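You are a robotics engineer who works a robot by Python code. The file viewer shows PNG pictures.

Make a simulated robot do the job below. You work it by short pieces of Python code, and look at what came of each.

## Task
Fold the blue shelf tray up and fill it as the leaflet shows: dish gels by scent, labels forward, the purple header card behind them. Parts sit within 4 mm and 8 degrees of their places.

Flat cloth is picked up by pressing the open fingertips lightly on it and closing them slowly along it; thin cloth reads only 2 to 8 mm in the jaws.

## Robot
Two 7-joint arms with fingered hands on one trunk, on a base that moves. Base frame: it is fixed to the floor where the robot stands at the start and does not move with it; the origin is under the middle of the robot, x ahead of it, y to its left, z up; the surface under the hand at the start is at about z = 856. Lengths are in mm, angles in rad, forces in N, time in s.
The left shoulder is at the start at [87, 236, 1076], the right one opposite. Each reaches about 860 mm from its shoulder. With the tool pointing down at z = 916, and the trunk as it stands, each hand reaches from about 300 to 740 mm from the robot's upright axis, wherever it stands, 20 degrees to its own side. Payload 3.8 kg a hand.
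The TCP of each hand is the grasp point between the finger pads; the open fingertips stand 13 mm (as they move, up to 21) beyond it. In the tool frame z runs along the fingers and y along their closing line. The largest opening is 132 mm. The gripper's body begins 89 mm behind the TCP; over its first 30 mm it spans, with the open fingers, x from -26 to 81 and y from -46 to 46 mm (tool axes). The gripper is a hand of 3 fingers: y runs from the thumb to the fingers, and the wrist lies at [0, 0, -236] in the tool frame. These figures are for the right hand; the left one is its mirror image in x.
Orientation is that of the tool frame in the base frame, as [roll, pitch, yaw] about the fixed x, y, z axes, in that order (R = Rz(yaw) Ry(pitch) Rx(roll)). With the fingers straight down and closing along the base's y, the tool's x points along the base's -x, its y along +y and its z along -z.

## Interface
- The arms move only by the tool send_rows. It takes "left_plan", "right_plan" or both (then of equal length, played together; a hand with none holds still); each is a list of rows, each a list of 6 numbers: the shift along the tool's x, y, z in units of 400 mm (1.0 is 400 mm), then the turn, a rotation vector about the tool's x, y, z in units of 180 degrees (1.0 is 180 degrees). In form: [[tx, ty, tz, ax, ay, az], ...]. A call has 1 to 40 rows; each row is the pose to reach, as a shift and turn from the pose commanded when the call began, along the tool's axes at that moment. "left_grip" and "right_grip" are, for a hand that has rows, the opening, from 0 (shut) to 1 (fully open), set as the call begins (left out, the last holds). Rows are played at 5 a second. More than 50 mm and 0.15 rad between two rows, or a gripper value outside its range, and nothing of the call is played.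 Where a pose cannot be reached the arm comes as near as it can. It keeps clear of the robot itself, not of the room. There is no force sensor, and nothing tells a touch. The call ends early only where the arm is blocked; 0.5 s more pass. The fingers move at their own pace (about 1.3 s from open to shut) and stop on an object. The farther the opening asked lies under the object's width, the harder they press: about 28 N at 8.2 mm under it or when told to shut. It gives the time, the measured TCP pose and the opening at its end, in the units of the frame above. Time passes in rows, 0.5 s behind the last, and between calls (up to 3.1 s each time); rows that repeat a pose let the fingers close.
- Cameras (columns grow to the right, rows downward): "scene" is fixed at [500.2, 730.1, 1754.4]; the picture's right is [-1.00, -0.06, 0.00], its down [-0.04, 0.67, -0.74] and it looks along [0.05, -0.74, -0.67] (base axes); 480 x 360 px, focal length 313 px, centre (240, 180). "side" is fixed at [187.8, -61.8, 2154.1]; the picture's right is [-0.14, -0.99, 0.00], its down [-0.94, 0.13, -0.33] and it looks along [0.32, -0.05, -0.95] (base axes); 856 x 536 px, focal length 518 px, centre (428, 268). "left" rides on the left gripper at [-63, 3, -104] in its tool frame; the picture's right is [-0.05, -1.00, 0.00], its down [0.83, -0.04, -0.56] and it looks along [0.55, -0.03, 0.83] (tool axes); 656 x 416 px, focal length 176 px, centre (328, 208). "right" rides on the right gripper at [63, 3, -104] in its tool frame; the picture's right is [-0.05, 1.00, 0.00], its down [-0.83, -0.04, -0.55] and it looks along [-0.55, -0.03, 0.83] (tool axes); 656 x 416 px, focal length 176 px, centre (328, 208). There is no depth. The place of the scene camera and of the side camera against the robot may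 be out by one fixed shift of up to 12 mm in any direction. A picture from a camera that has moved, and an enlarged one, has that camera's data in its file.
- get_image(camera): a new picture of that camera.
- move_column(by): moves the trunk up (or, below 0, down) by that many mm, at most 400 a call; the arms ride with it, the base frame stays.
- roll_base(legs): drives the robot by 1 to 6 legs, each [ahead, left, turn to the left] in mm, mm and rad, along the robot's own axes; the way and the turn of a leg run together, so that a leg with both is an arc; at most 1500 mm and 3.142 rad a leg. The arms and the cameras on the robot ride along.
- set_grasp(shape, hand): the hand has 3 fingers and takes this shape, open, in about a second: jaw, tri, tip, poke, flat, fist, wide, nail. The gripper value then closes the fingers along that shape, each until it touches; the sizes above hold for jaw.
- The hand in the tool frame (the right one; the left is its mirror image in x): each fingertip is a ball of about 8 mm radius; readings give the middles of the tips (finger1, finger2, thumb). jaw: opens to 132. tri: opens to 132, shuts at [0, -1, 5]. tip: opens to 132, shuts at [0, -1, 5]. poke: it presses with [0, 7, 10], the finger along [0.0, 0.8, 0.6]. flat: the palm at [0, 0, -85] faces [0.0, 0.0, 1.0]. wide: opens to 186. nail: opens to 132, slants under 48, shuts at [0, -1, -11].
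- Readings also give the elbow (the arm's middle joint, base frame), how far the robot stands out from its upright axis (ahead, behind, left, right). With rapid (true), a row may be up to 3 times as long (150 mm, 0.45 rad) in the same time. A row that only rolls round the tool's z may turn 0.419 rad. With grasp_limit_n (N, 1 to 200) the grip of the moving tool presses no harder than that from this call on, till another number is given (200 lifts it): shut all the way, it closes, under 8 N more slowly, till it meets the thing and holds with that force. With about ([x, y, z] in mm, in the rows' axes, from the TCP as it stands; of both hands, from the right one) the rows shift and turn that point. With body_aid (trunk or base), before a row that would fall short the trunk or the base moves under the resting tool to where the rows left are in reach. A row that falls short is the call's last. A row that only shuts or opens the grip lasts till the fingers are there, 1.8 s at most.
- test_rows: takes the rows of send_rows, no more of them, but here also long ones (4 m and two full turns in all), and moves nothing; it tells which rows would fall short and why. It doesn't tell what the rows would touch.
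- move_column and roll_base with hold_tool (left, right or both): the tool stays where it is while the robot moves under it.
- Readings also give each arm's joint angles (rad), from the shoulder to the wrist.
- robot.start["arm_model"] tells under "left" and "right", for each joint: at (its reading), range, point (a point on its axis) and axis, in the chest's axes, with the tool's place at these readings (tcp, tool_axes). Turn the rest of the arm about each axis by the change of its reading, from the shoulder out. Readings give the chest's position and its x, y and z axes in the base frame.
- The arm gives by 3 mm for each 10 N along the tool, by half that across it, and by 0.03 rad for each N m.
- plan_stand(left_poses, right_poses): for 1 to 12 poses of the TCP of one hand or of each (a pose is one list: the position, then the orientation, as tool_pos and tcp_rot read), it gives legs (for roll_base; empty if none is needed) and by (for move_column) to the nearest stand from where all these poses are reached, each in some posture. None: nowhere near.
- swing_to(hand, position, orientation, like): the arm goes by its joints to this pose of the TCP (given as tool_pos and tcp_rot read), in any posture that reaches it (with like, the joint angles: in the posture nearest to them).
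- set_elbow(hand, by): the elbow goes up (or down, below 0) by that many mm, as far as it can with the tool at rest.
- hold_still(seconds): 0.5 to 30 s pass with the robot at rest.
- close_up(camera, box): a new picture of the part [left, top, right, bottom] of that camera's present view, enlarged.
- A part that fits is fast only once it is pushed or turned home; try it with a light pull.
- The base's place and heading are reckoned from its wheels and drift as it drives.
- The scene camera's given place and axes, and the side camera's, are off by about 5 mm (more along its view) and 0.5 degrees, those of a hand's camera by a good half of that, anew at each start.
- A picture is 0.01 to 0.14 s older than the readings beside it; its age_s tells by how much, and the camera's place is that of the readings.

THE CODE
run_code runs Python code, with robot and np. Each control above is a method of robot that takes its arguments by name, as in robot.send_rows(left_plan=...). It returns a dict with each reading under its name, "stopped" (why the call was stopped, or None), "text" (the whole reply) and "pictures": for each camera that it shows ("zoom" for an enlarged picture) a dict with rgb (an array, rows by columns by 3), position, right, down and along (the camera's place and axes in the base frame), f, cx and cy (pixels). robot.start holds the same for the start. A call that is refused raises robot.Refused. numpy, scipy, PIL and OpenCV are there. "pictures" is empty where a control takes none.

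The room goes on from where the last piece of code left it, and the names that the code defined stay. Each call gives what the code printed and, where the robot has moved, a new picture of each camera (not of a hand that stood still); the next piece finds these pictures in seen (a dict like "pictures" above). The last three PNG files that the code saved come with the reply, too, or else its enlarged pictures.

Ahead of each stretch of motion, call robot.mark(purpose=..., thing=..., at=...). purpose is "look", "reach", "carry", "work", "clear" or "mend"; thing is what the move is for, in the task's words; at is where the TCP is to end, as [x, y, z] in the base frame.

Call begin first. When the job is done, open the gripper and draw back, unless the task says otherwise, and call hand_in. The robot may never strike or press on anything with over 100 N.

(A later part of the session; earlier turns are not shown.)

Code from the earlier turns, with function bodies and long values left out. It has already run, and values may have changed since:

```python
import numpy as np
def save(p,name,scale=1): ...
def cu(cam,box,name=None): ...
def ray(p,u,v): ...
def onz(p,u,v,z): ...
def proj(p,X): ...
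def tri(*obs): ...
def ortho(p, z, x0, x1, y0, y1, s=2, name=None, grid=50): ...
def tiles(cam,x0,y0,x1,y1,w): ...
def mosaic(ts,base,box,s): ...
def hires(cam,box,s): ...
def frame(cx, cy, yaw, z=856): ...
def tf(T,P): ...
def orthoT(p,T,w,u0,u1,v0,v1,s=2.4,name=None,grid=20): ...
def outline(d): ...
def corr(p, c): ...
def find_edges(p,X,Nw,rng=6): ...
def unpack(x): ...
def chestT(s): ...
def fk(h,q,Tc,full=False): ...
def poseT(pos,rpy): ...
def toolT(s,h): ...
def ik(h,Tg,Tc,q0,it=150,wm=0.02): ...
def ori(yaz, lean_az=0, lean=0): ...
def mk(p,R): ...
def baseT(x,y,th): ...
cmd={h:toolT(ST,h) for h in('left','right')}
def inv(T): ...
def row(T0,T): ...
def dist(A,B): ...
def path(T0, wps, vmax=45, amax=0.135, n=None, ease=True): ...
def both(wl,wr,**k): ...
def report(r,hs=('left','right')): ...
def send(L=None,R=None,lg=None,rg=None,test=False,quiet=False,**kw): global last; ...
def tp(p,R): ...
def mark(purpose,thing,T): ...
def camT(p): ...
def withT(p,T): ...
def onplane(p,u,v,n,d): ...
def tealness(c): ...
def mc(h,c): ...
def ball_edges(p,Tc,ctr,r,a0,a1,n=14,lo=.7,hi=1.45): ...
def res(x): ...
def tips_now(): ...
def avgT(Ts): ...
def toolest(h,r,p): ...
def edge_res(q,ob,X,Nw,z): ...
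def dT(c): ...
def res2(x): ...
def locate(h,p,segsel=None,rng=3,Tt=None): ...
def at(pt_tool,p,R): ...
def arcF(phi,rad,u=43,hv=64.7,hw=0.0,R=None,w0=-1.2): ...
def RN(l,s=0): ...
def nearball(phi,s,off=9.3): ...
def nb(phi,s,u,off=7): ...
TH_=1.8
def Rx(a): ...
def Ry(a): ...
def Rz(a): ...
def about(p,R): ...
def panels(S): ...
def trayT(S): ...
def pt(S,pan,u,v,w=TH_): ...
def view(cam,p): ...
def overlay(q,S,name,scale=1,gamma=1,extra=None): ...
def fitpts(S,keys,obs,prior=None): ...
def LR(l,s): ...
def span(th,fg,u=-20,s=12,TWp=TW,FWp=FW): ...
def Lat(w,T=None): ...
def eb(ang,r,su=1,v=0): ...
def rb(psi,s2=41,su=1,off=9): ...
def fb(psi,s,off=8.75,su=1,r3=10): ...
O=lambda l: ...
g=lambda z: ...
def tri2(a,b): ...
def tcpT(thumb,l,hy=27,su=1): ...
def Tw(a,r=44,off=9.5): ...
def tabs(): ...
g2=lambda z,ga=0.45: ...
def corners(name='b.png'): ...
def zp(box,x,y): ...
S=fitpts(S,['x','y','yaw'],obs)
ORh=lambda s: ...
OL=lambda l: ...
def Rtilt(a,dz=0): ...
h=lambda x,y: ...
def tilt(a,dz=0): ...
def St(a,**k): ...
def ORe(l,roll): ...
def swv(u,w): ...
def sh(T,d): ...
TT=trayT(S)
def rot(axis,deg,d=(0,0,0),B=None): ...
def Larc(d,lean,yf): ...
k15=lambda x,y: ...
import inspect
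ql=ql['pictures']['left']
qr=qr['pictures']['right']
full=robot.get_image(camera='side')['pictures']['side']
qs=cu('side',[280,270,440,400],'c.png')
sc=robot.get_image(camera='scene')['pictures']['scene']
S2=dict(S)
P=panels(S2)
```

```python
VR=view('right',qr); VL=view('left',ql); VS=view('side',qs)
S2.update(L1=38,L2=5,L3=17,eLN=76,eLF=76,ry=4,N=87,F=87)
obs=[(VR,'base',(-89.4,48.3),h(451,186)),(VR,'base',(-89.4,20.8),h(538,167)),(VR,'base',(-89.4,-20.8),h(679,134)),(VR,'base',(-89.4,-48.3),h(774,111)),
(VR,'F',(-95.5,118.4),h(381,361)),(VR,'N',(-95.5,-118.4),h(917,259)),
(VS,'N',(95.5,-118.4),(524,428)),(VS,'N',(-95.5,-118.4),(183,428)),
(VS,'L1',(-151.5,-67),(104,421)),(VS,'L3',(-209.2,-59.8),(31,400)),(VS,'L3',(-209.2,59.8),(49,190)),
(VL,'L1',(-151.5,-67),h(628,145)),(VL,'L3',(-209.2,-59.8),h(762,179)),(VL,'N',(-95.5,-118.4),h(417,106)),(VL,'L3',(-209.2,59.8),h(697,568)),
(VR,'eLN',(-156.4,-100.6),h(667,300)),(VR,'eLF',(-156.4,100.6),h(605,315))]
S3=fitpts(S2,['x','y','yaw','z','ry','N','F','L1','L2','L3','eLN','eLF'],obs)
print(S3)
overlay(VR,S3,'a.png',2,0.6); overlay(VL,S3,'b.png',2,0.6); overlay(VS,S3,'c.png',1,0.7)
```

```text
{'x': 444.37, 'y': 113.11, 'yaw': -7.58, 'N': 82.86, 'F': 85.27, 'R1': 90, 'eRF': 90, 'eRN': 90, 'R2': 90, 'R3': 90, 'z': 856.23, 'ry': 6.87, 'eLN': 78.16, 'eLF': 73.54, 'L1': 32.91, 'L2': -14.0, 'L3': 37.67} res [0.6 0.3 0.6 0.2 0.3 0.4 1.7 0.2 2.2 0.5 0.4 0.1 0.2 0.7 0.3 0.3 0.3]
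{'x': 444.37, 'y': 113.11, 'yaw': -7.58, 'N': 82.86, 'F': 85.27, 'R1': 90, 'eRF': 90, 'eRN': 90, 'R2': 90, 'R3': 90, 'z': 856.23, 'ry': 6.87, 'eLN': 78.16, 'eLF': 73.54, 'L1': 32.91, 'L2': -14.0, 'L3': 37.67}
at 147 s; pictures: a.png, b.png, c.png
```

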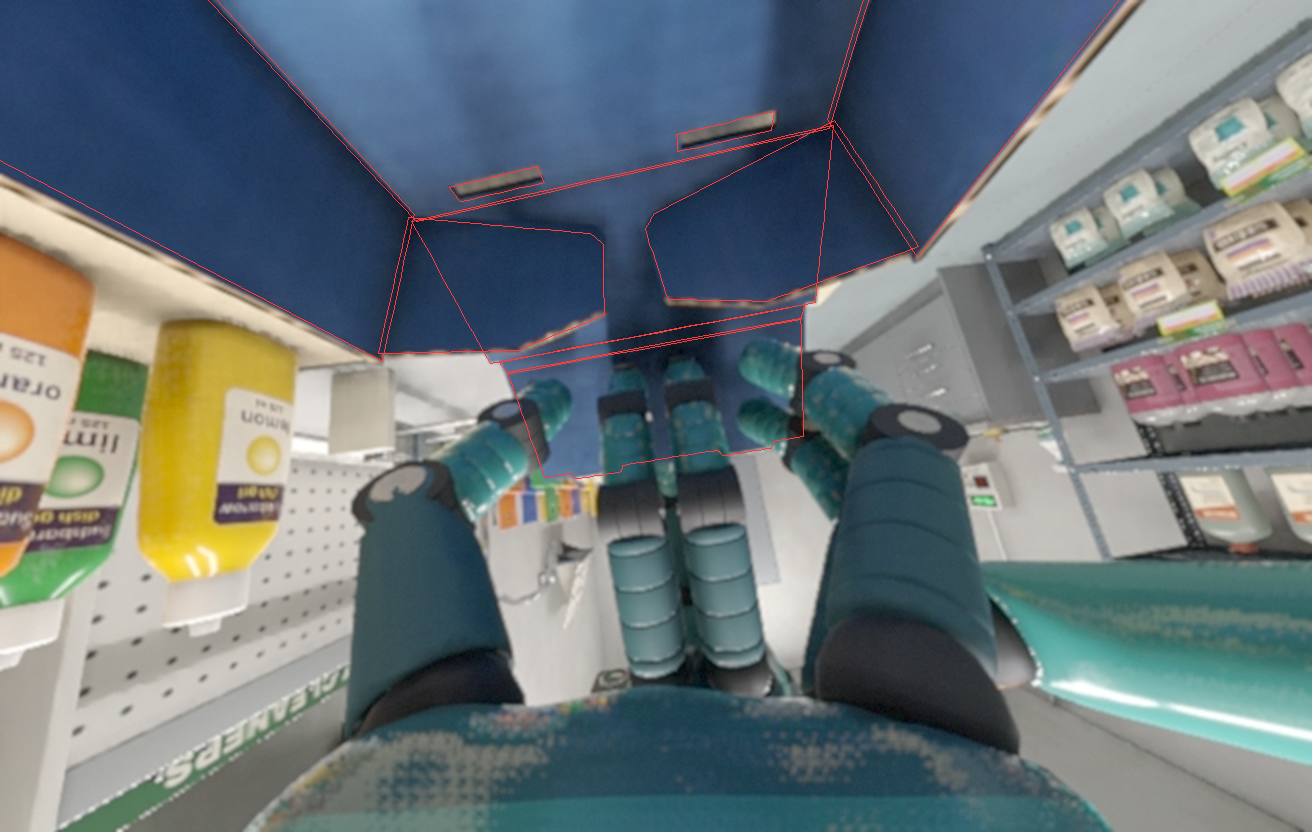

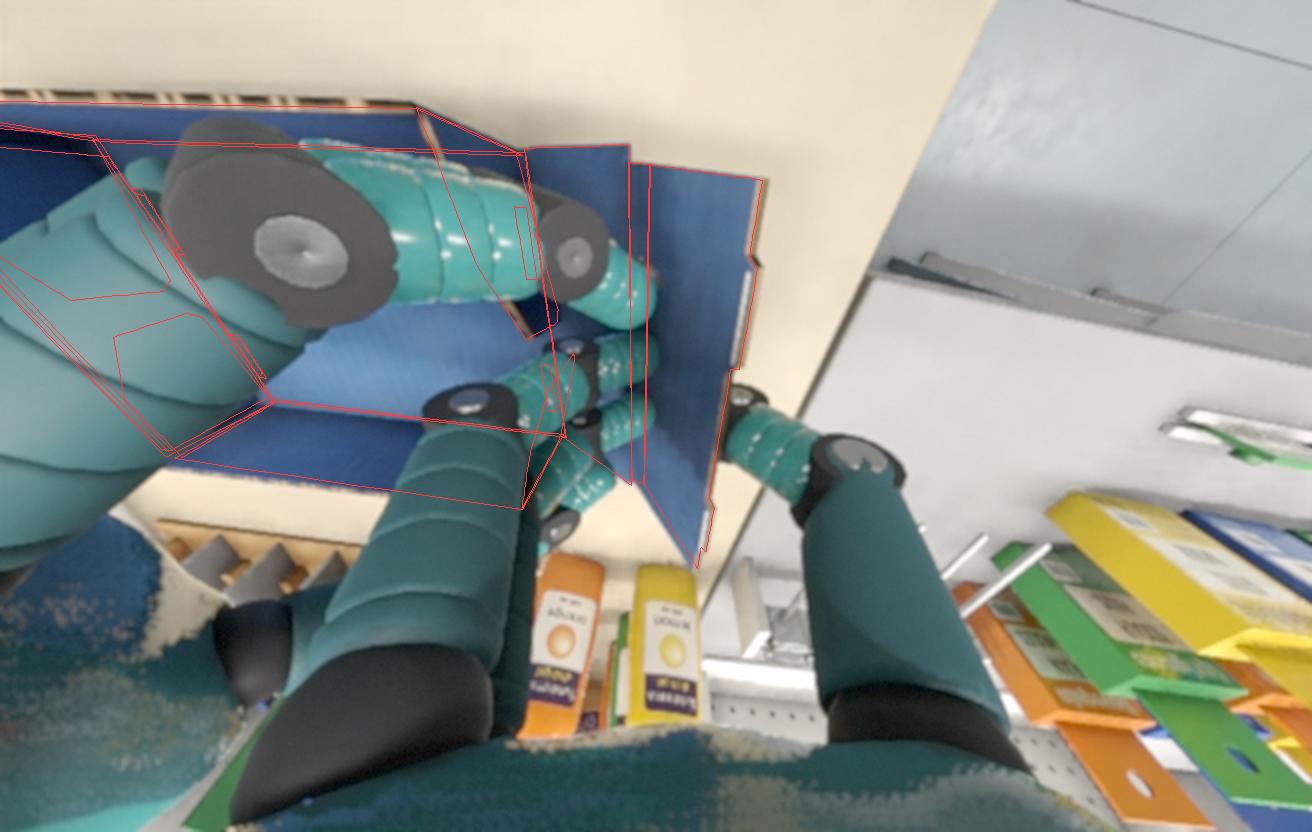

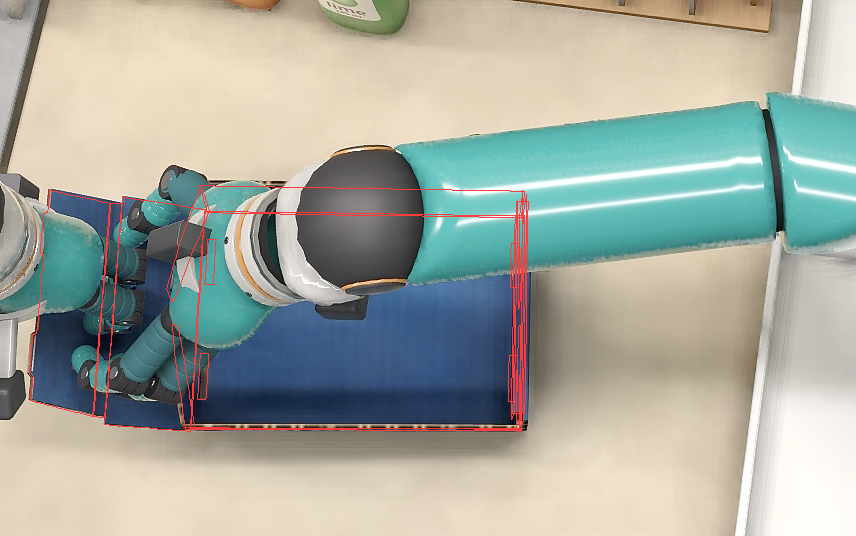

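```python
from scipy.optimize import least_squares
def fit2(S0,keys,obs,con=None):
    def mkS(x):
        S_=dict(S0); S_.update(zip(keys,x))
        if con: con(S_)
        return S_
    def f(x):
        S_=mkS(x); T=trayT(S_); P=panels(S_); r=[]
        for q,pn,uv,px in obs:
            z=uv[2] if len(uv)>2 else TH_
            X=tf(T@P[pn][0],np.array([uv[0],uv[1],z]))
            r+=list(proj(q,X)-np.array(px))
        return r
    o=least_squares(f,[S0.get(k,0) for k in keys],loss='soft_l1')
    S_=mkS(o.x); print({k:round(float(v),2) for k,v in S_.items()}, np.linalg.norm(o.fun.reshape(-1,2),axis=1).round(1))
    return S_
print(TH_)
def con(S_): S_['z']=850.7+98.5*np.sin(np.radians(S_['ry']))
obs2=obs+[(VL,'F',(88,118.4),h(165,470)),(VL,'base',(88,65.8),h(258,405))]
S3=fit2(S3,['x','y','yaw','ry','N','F','L1','L2','L3','eLN','eLF'],obs2[:-2],con)
T3=trayT(S3)
for hh in ['left','right']:
    print(hh, tf(inv(T3),cmd[hh][:3,3]).round(1), tf(inv(TT),cmd[hh][:3,3]).round(1))
print(tips_now())
print(tf(inv(TT),tf(T3,np.array([-97.5,0,1.3]))), tf(inv(TT),tf(T3,np.array([97.5,0,0]))))
```

```text
1.8
{'x': 444.19, 'y': 111.93, 'yaw': -7.57, 'N': 82.62, 'F': 84.51, 'R1': 90.0, 'eRF': 90.0, 'eRN': 90.0, 'R2': 90.0, 'R3': 90.0, 'z': 859.53, 'ry': 5.14, 'eLN': 79.16, 'eLF': 75.13, 'L1': 33.25, 'L2': -3.38, 'L3': 27.73} [1.7 1.1 1.1 1.  2.  0.9 4.  1.2 4.2 1.  0.8 0.3 0.4 0.4 0.5 0.6 1. ]
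left [-159.2   -0.7   56.4] [-125.6   -0.8   79.3]
right [-132.9   -0.8   66. ] [-98.6  -0.5  86.4]
{'left': array([[450., 256., 924.],
       [474., 251., 924.],
       [465., 273., 925.]]), 'right': array([[421., 241., 929.],
       [425., 256., 946.],
       [498., 231., 930.]])}
[-69.1    0.85  18.86] [124.97   4.26   0.09]
at 147 s; pictures: scene, side
```

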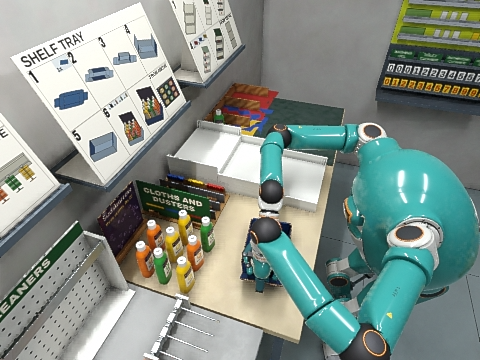

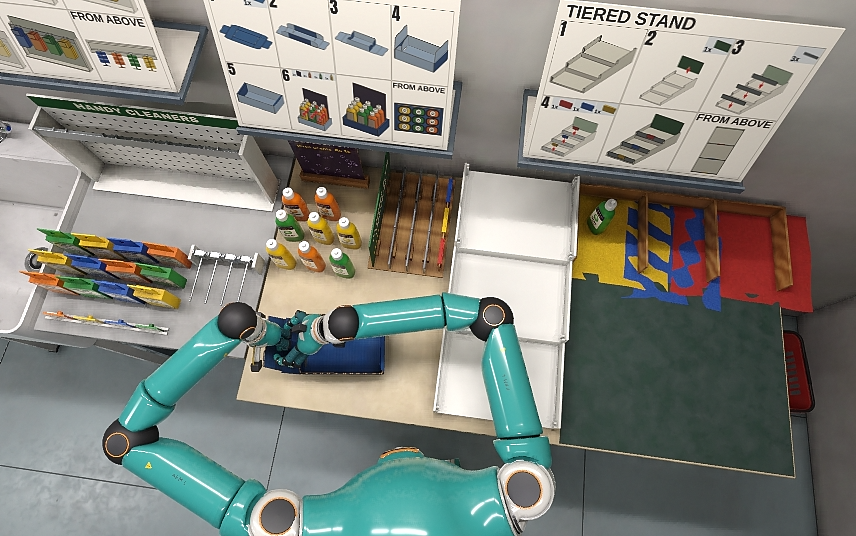

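```python
import dis
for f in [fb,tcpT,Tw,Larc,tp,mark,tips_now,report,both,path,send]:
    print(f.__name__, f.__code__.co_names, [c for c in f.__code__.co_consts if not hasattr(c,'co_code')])
for psi in [0,30,60,90]:
    print(psi, np.round(fb(psi,24,su=-1),1), np.round(fb(psi,24,su=1),1))
print(np.round(Tw(90),1), np.round(Tw(55),1))
print(tcpT((140,32),33,su=-1), tcpT((140,32),33,su=1))
print(tcpT(fb(0,24,su=1),0,hy=29,su=-1))
print(OL(30).round(2)); print(ORe(14,0).round(2))
```

```text
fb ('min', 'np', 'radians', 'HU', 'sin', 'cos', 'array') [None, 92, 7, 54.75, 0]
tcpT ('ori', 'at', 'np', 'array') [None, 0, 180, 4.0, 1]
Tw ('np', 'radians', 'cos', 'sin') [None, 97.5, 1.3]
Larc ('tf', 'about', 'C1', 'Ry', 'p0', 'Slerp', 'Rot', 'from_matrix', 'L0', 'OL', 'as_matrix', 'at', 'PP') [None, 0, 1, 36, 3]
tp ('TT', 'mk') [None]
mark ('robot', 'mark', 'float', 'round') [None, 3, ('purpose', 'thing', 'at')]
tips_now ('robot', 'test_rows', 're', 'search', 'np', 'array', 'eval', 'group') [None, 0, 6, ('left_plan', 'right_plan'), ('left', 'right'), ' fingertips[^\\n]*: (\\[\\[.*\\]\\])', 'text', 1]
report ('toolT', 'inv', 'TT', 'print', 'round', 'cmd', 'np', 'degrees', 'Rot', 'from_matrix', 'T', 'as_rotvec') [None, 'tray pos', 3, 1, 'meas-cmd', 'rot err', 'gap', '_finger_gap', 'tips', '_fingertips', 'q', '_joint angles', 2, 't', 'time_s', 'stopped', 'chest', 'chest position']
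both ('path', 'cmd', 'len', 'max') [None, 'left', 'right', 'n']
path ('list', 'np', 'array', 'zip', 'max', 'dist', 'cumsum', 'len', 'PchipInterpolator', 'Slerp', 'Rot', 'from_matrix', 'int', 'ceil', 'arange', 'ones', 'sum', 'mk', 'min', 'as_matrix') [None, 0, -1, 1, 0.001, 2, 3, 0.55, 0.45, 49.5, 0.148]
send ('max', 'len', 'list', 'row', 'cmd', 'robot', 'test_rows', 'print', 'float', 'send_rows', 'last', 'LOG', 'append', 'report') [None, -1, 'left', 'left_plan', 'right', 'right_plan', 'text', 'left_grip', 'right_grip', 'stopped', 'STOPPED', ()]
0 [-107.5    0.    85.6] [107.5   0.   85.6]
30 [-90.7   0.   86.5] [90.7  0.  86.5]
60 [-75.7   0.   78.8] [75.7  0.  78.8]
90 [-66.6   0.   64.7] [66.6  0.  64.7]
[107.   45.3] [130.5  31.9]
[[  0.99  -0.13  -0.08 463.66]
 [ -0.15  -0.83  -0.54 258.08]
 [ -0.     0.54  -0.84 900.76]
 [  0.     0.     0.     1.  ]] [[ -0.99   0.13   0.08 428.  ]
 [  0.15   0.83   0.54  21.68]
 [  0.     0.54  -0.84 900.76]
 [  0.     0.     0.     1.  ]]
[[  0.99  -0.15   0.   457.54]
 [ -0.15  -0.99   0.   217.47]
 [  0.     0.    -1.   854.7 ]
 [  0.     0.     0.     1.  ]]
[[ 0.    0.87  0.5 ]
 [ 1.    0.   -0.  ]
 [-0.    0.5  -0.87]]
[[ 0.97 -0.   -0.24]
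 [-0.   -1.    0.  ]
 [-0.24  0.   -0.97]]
at 147 s; pictures: none, as the robot has not moved
```

```python
S=dict(S3); S.update(x=444.3,y=113.0,yaw=-7.6,z=850.7,ry=0)
TT=trayT(S)
for hh in ['left','right']:
    print(hh,(inv(TT)@cmd[hh]).round(2))
def Lw(a,r=82.5,l=0,v=0):
    a=np.radians(a); return tp((-97.5-r*np.cos(a),v,1.3+r*np.sin(a)),OL(l))
Rp1=path(cmd['right'],[tp((-108,0,93),ORe(42,8)),tp((-78,0,87),ORe(34,5)),tp((-25,0,56),ORe(21,2)),tp((12,0,36),ORe(14,0))],vmax=35)
Rp2=path(Rp1[-1],[tp((17,0,12),ORe(14,0))],n=5)
Lp2=path(cmd['left'],[Lw(55,82,1)],n=5)
print(len(Rp1))
r=send([cmd['left']]*len(Rp1)+Lp2,Rp1+Rp2,test=True)
```

```text
left [[   0.02    1.      0.03 -152.46]
 [   1.     -0.02   -0.     -0.73]
 [   0.      0.03   -1.     79.32]
 [   0.      0.      0.      1.  ]]
right [[   0.7    -0.08   -0.71 -125.4 ]
 [  -0.13   -0.99   -0.02   -0.87]
 [  -0.7     0.11   -0.71   86.45]
 [   0.      0.      0.      1.  ]]
6
every row is in reach
left fingertips at the last pose, as now bent (base frame): [[450.0, 248.0, 913.0], [474.0, 243.0, 913.0], [465.0, 265.0, 914.0]]
right fingertips at the last pose, as now bent (base frame): [[404.0, 90.0, 854.0], [406.0, 113.0, 861.0], [480.0, 91.0, 859.0]]
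at 147 s; pictures: scene, side
```

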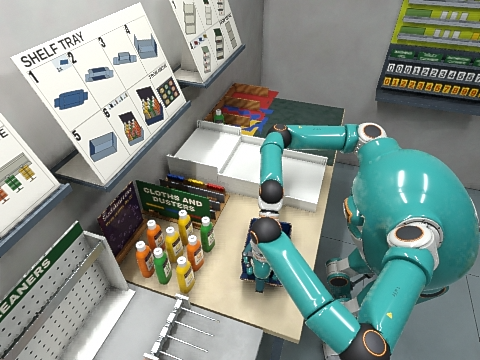

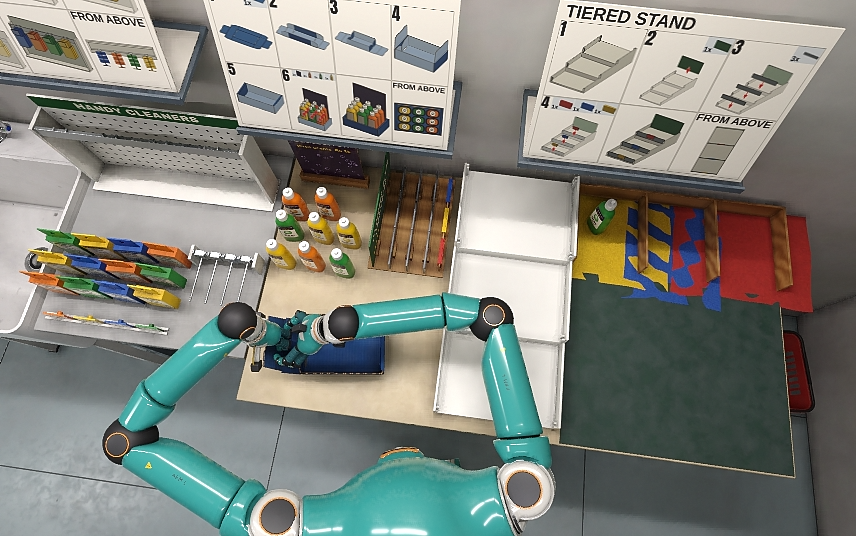

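```python
Rp1=path(cmd['right'],[tp((-110,0,94),ORe(42,8)),tp((-78,0,88),ORe(34,5)),tp((-25,0,57),ORe(21,2)),tp((12,0,36),ORe(14,0))],n=9)
print([tf(inv(TT),T[:3,3]).round(0).tolist() for T in Rp1])
Rp2=path(Rp1[-1],[tp((17,0,12),ORe(14,0))],n=5)
Lp2=path(cmd['left'],[Lw(55,82,1)],n=5)
mark('work','hold the tray floor down and raise the left end wall',Rp2[-1])
r=send([cmd['left']]*len(Rp1)+Lp2,Rp1+Rp2,rg=48/186)
ql=robot.get_image(camera='left')['pictures']['left']; save(ql,'a.png',2)
qs=cu('side',[240,290,400,390],'c.png')
```

```text
[[-115.0, -0.0, 93.0], [-98.0, 0.0, 93.0], [-83.0, 0.0, 90.0], [-68.0, -0.0, 84.0], [-53.0, 0.0, 75.0], [-36.0, 0.0, 64.0], [-18.0, 0.0, 53.0], [2.0, -0.0, 42.0], [12.0, 0.0, 36.0]]
left tray pos [-144.1   -1.9   67.1] meas-cmd [ 0.4 -1.9 -1.4] rot err [-0.3  0.  -0. ] gap 4.5 tips [[-11.8, 10.2, 5.0], [12.0, 11.2, 5.1], [-0.4, -8.8, 4.5]] q [ 1.62  1.39 -0.86  1.99 -1.42  1.73  2.45]
right tray pos [17.2 -0.  19. ] meas-cmd [ 0.2 -0.   7. ] rot err [-0.3  0.3 -0.3] gap 47.0 tips [[11.9, 31.0, 4.0], [-12.0, 31.3, 5.7], [0.2, -33.2, 3.6]] q [ 2.12  0.63 -1.43  1.75  1.67 -1.2  -1.42]
t 150.6 stopped None chest [39.5, 0.1, 1075.5]
at 151 s; pictures: scene, right, left, side, a.png, c.png
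```

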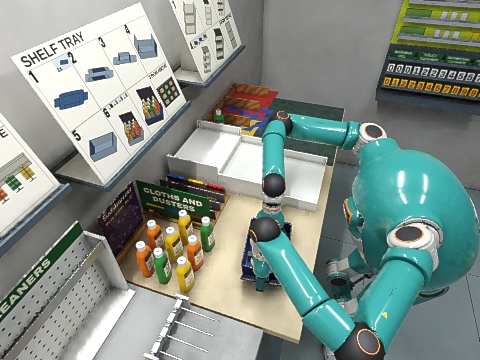

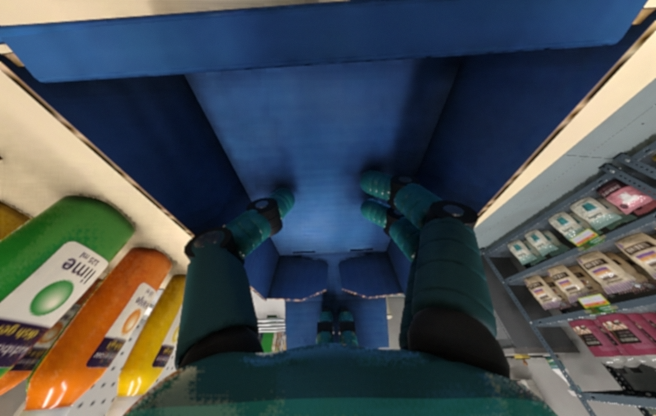

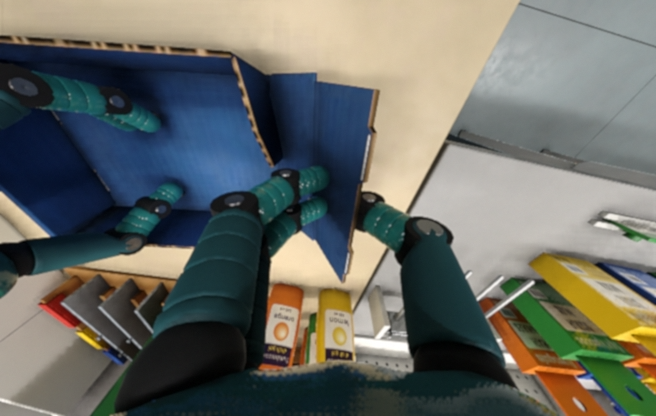

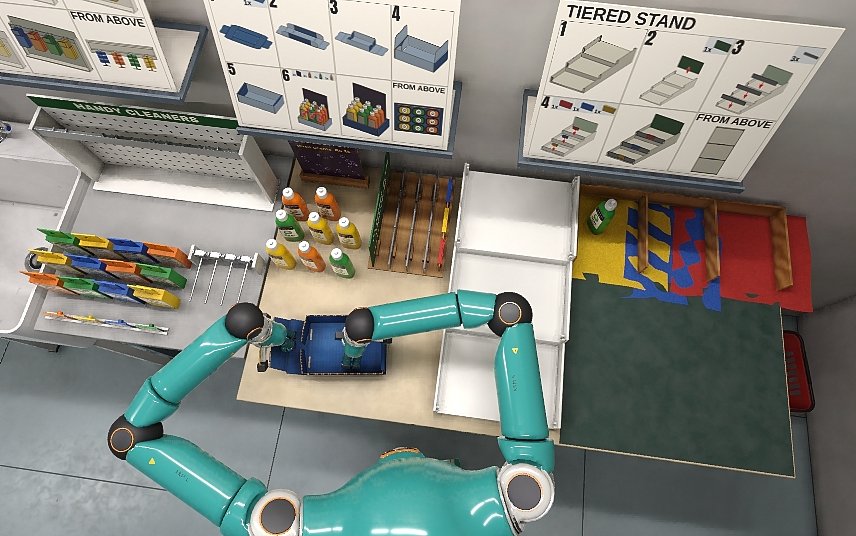

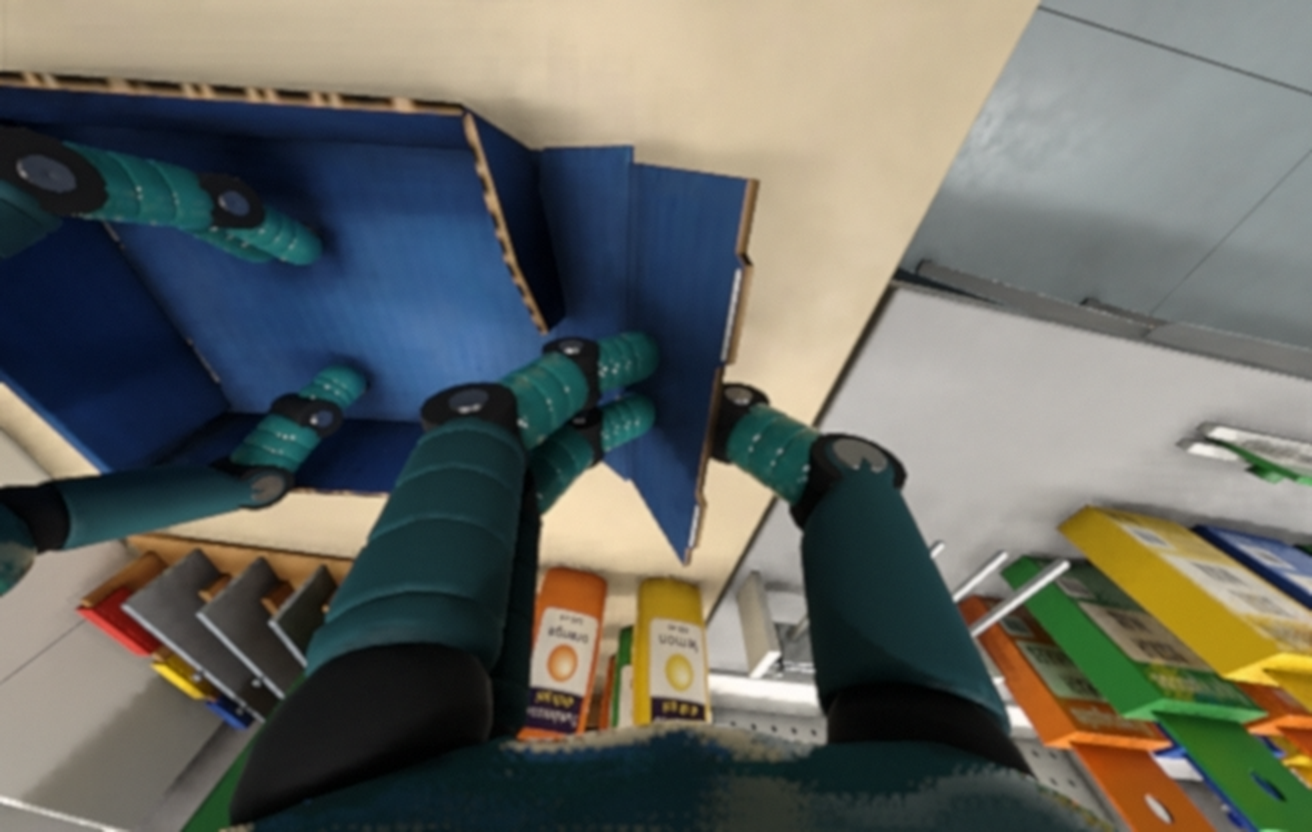

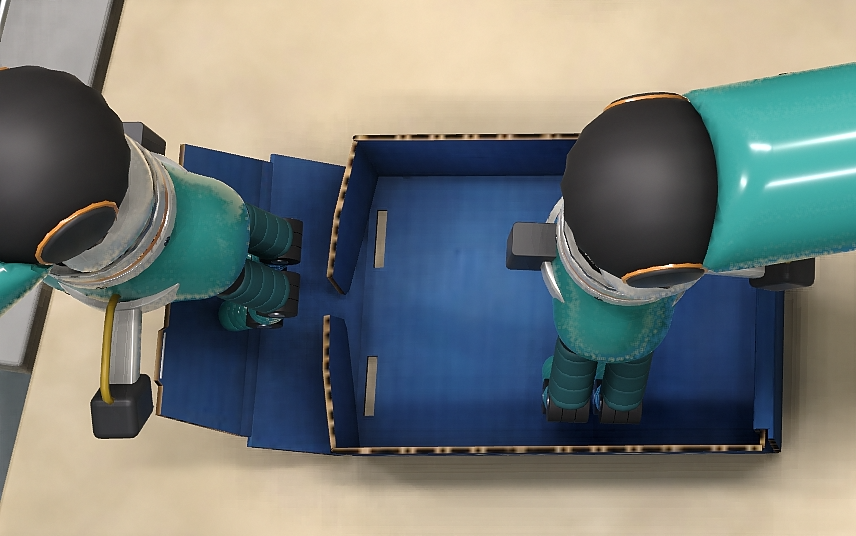

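```python
qr=seen['right']
VR=view('right',qr); VL=view('left',ql); VS=view('side',qs)
obs=[(VS,'base',(-89.4,48.3),(388,210)),(VS,'base',(-89.4,20.8),(384,268)),(VS,'base',(-89.4,-20.8),(378,356)),(VS,'base',(-89.4,-48.3),(374,416)),
(VS,'N',(-95.5,-118.4),(332,449)),(VS,'F',(-95.5,118.4),(354,138)),
(VS,'L1',(-151.5,-67),(249,446)),(VS,'L1',(-151.5,67),(272,155)),(VS,'L3',(-209.2,-59.8),(161,414)),(VS,'L3',(-209.2,59.8),(184,145)),
(VL,'L1',(-151.5,-67),h(632,147)),(VL,'L3',(-209.2,-59.8),h(749,179)),(VL,'N',(-95.5,-118.4),h(465,111)),(VL,'L3',(-209.2,59.8),h(685,562)),
(VL,'eLN',(-156.4,-100.6),h(543,333)),(VS,'eLN',(-156.4,-100.6),(329,316)),(VS,'eLF',(-156.4,100.6),(333,278)),(VL,'L1',(-97.5,-67),h(542,149))]
S4=fit2(dict(S,L1=50),['x','y','yaw','N','F','L1','L2','L3','eLN','eLF'],obs)
overlay(VR,S4,'a.png',2,0.6); overlay(VL,S4,'b.png',2,0.6); overlay(VS,S4,'c.png',1,0.7)
```

```text
{'x': 443.54, 'y': 106.31, 'yaw': -7.81, 'N': 83.89, 'F': 83.91, 'R1': 90.0, 'eRF': 90.0, 'eRN': 90.0, 'R2': 90.0, 'R3': 90.0, 'z': 850.7, 'ry': 0.0, 'eLN': 81.09, 'eLF': 81.66, 'L1': 43.03, 'L2': -19.09, 'L3': 42.89} [0.7 0.2 0.4 0.2 1.2 1.4 1.3 0.2 2.3 1.2 1.8 3.9 3.5 0.9 1.5 1.2 1.5 3.3]
at 151 s; pictures: a.png, b.png, c.png
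```

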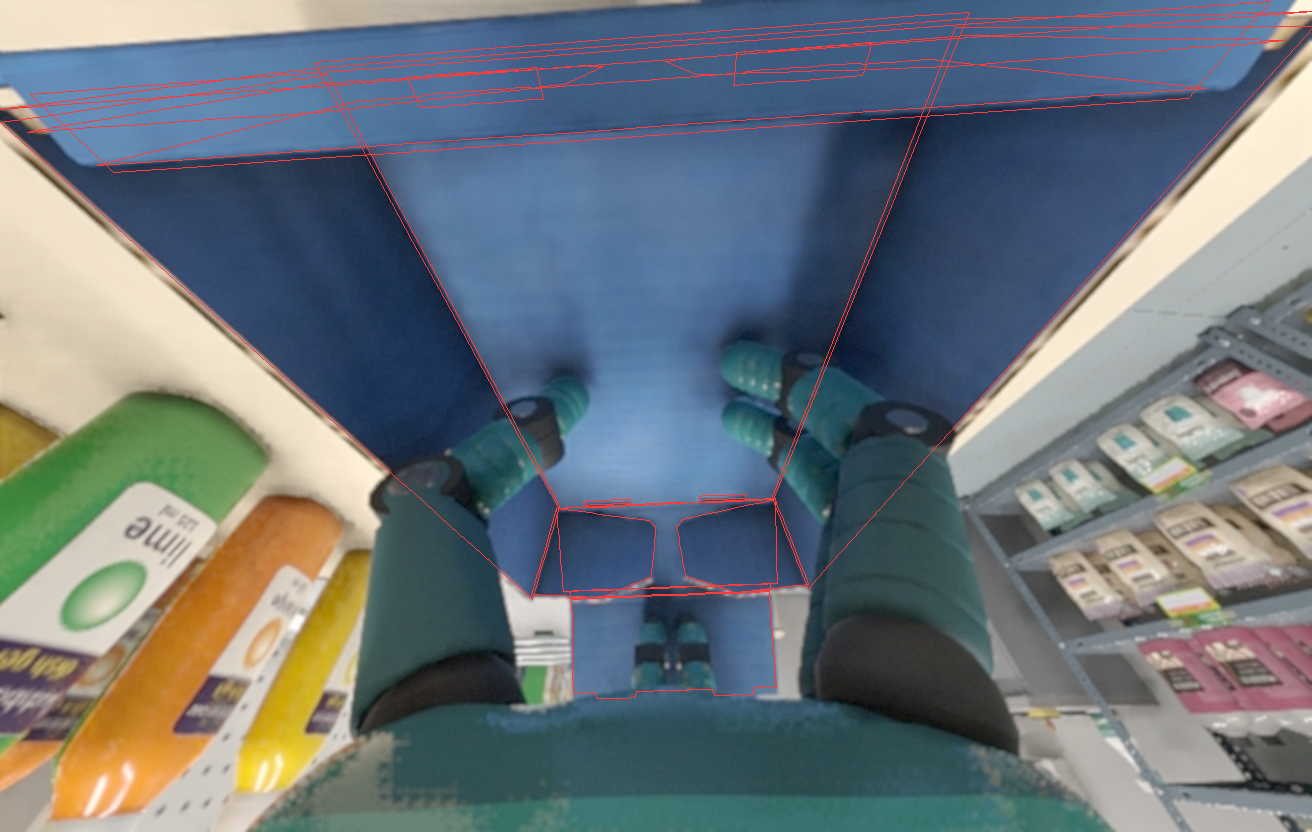

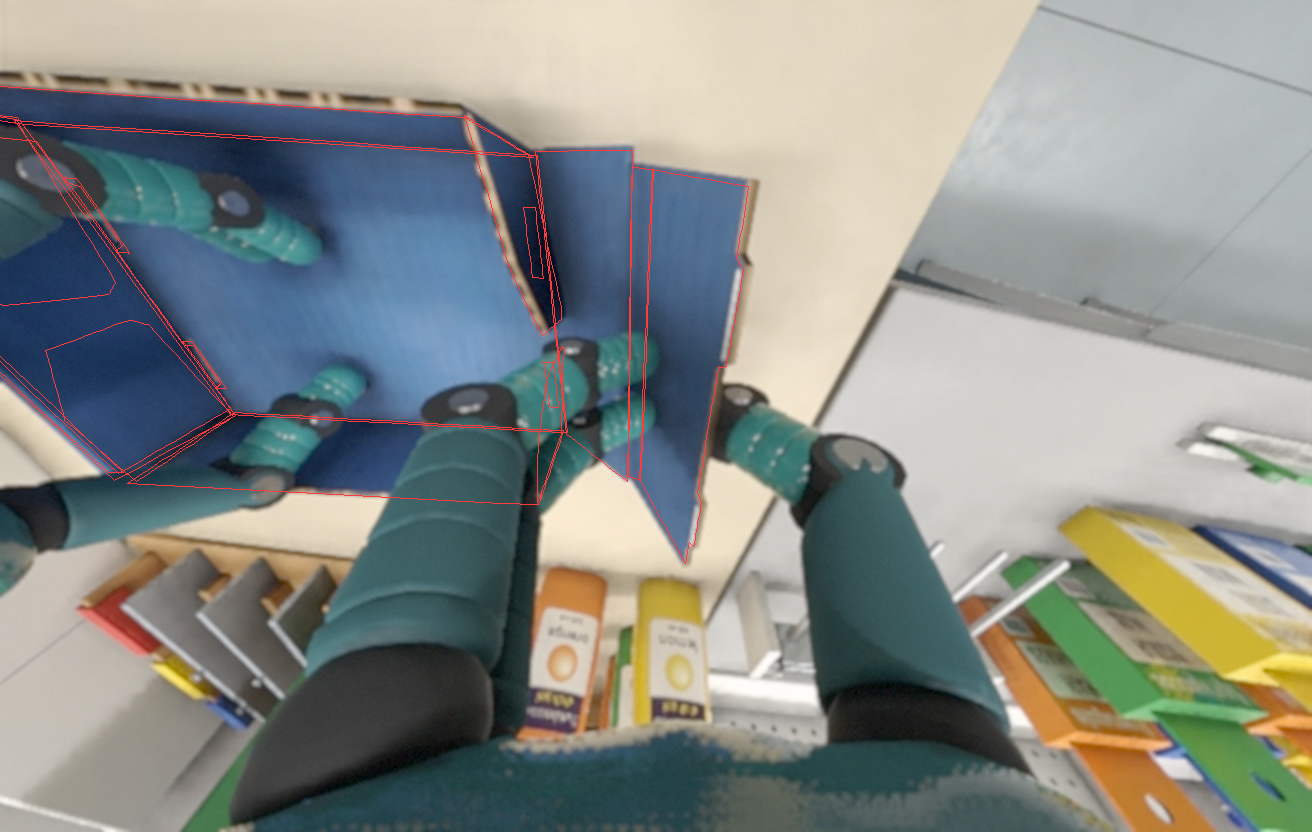

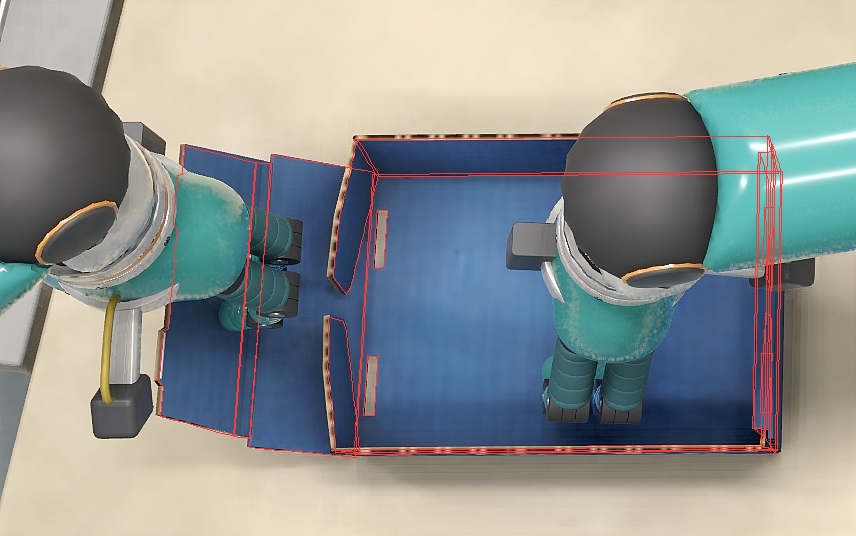

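```python
S=dict(S4); TT=trayT(S)
print((inv(TT)@cmd['left']).round(2))
Lp=path(cmd['left'],[Lw(62,85.8,0),Lw(75,86.3,0),Lw(89,86.5,1)],n=8)
mark('work','raise the left end wall',Lp[-1])
r=send(Lp,None)
ql=robot.get_image(camera='left')['pictures']['left']; save(ql,'a.png',2)
qs=cu('side',[240,290,400,390],'c.png')
```

```text
[[  -0.      1.      0.02 -151.26]
 [   1.      0.      0.     -0.7 ]
 [  -0.      0.02   -1.     68.47]
 [   0.      0.      0.      1.  ]]
left tray pos [-98.4  -0.7  85.7] meas-cmd [ 0.6 -0.7 -2.1] rot err [0.2 0.2 0.1] gap 4.2 tips [[-12.3, 8.9, 4.8], [12.2, 9.0, 4.7], [0.0, -8.5, 2.8]] q [ 1.72  1.26 -0.87  2.01 -1.41  1.8   2.61]
t 152.6 stopped None chest [39.6, 0.0, 1075.5]
at 153 s; pictures: scene, left, side, a.png, c.png
```

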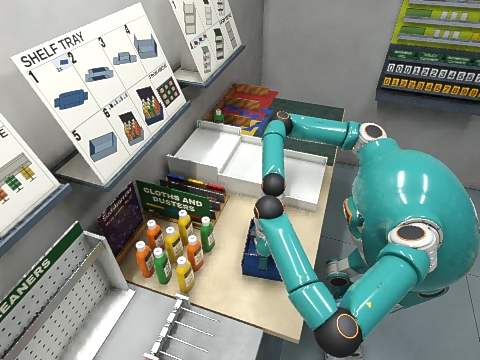

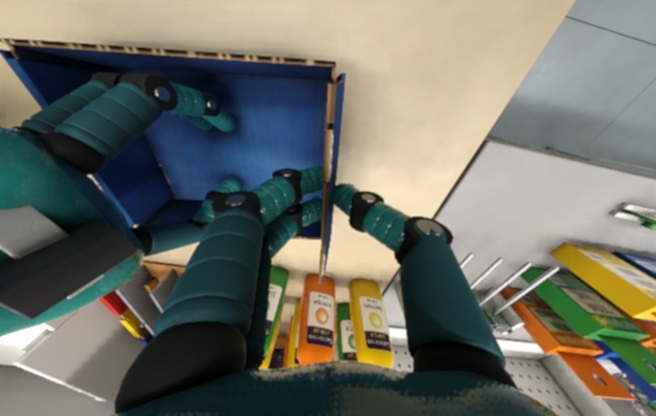

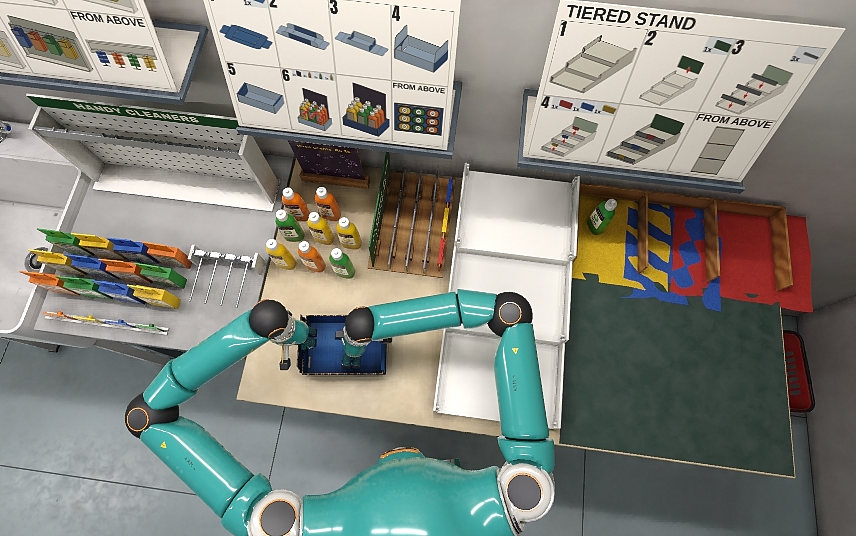

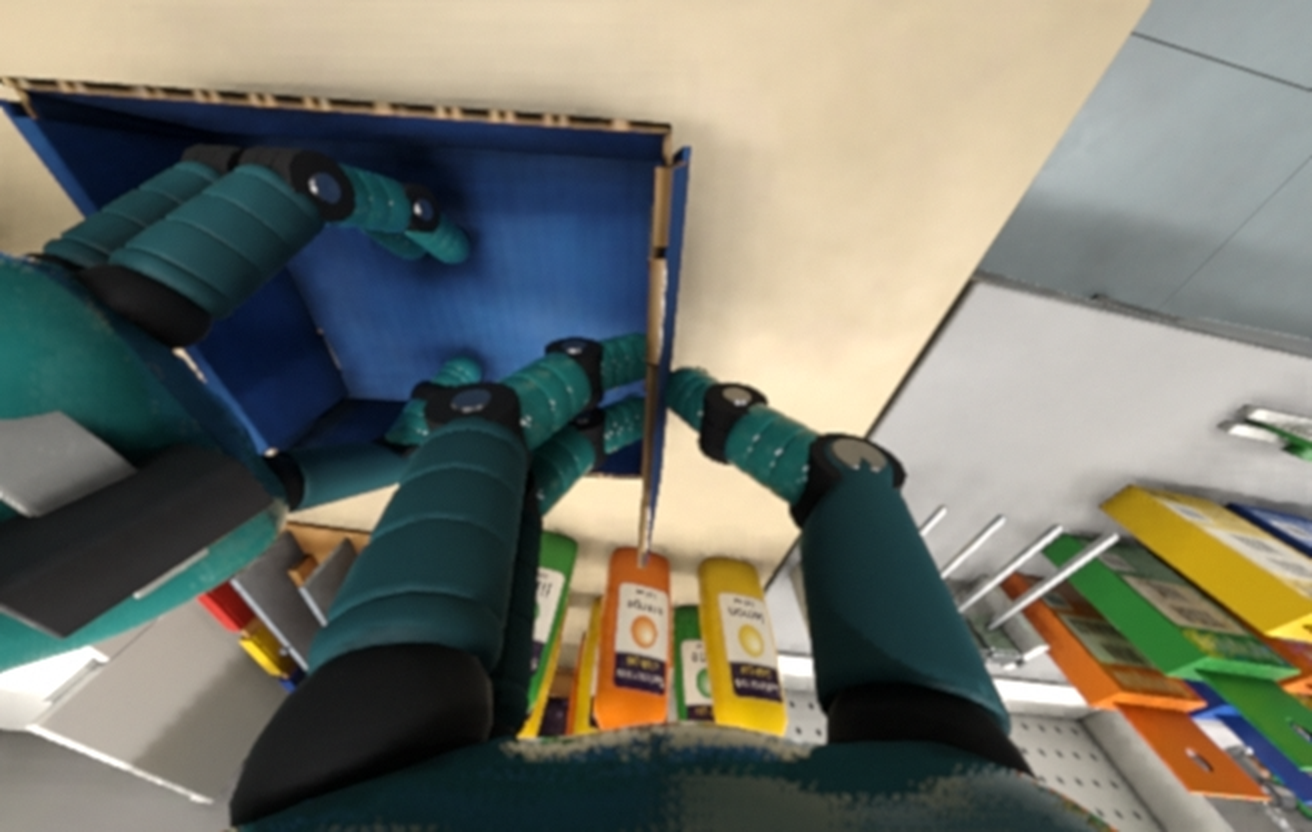

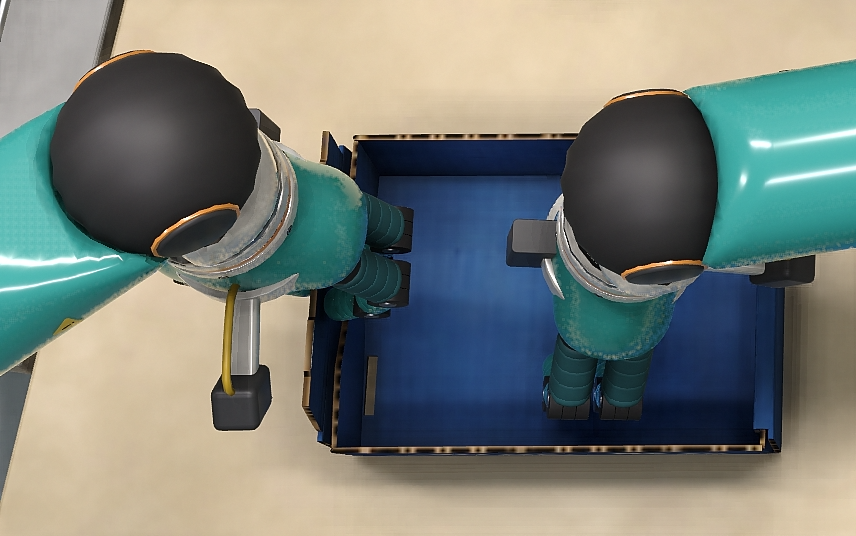

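```python
def fb2(psi,s,off=8.75):
    p=fb(psi,s,off,su=1); return (p[0],p[2])
HY=24.5
w1=[tcpT((107.5,83),4,HY,-1),tcpT(fb2(0,25),12,HY,-1),tcpT(fb2(15,27),22,HY,-1),tcpT(fb2(35,27,9.2),33,HY,-1),tcpT(fb2(60,27,9.8),42,HY,-1),tcpT(fb2(88,26,9.8),46,HY,-1)]
Lp=[w1[0]]+path(w1[0],w1[1:],n=12)
print([tf(inv(TT),T[:3,3]).round(0).tolist() for T in Lp])
Rt=cmd['right'].copy(); Rt[2,3]-=2
Rp=[Rt]*len(Lp)
r=send(Lp,Rp,test=True)
```

```text
[[-83.0, 0.0, 89.0], [-84.0, 0.0, 91.0], [-84.0, 0.0, 94.0], [-84.0, 0.0, 97.0], [-81.0, 0.0, 100.0], [-78.0, 0.0, 103.0], [-75.0, 0.0, 104.0], [-72.0, -0.0, 105.0], [-68.0, 0.0, 105.0], [-65.0, 0.0, 104.0], [-60.0, 0.0, 102.0], [-54.0, 0.0, 94.0], [-51.0, 0.0, 87.0]]
every row is in reach
left fingertips at the last pose, as now bent (base frame): [[437.0, 148.0, 940.0], [461.0, 145.0, 940.0], [451.0, 160.0, 929.0]]
right fingertips at the last pose, as now bent (base frame): [[410.0, 89.0, 853.0], [412.0, 112.0, 859.0], [475.0, 92.0, 857.0]]
at 153 s; pictures: scene, side
```

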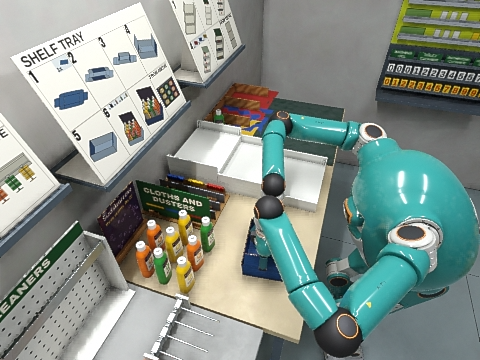

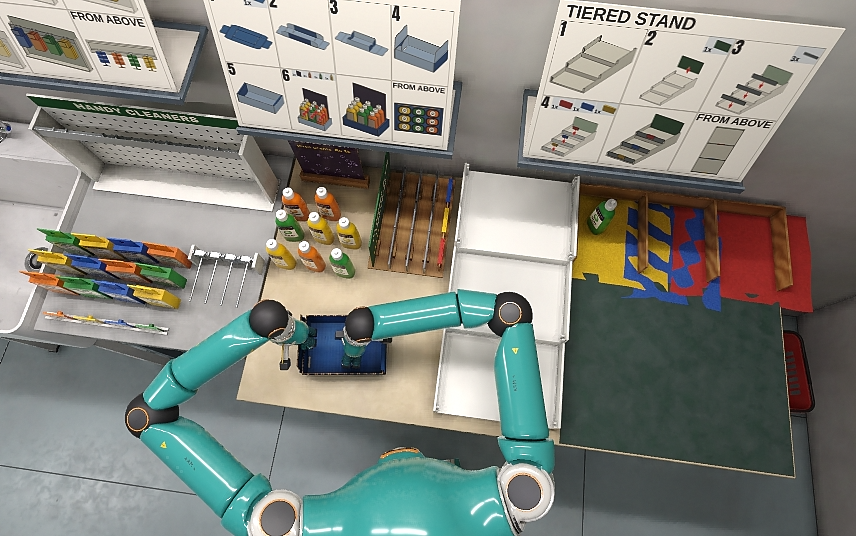

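```python
w1=[tcpT((107.5,83),4,HY,-1),tcpT(fb2(0,25),12,HY,-1),tcpT(fb2(15,26),23,HY,-1),tcpT(fb2(35,26,9.2),35,HY,-1),tcpT(fb2(55,25,9.8),44,HY,-1),tcpT(fb2(70,24,9.8),49,HY,-1)]
Lp=[w1[0]]+path(w1[0],w1[1:],n=11)
Rp=[Rt]*len(Lp)
mark('work','roll the left inner flap over the ears',Lp[-1])
r=send(Lp,Rp,lg=32/186,grasp_limit_n=200)
ql=robot.get_image(camera='left')['pictures']['left']; save(ql,'a.png',2)
qs=cu('side',[240,290,400,390],'c.png')
```

```text
left tray pos [-61.1   0.6  96.6] meas-cmd [-2.   0.6 -0.2] rot err [ 0.2 -0.   0.1] gap 28.9 tips [[-11.6, 24.1, 4.4], [12.0, 23.7, 5.2], [-0.8, -19.8, 3.6]] q [ 1.19  1.42 -0.53  1.89 -0.89  1.25  2.12]
right tray pos [ 9.9  1.  20.1] meas-cmd [-0.4  1.1 10.1] rot err [-0.4  0.2 -0.2] gap 47.3 tips [[11.9, 31.6, 5.1], [-12.0, 31.3, 5.7], [0.2, -33.2, 3.6]] q [ 2.1   0.62 -1.44  1.74  1.66 -1.2  -1.44]
t 155.5 stopped None chest [38.7, 0.1, 1081.0]
at 156 s; pictures: scene, left, side, a.png, c.png
```

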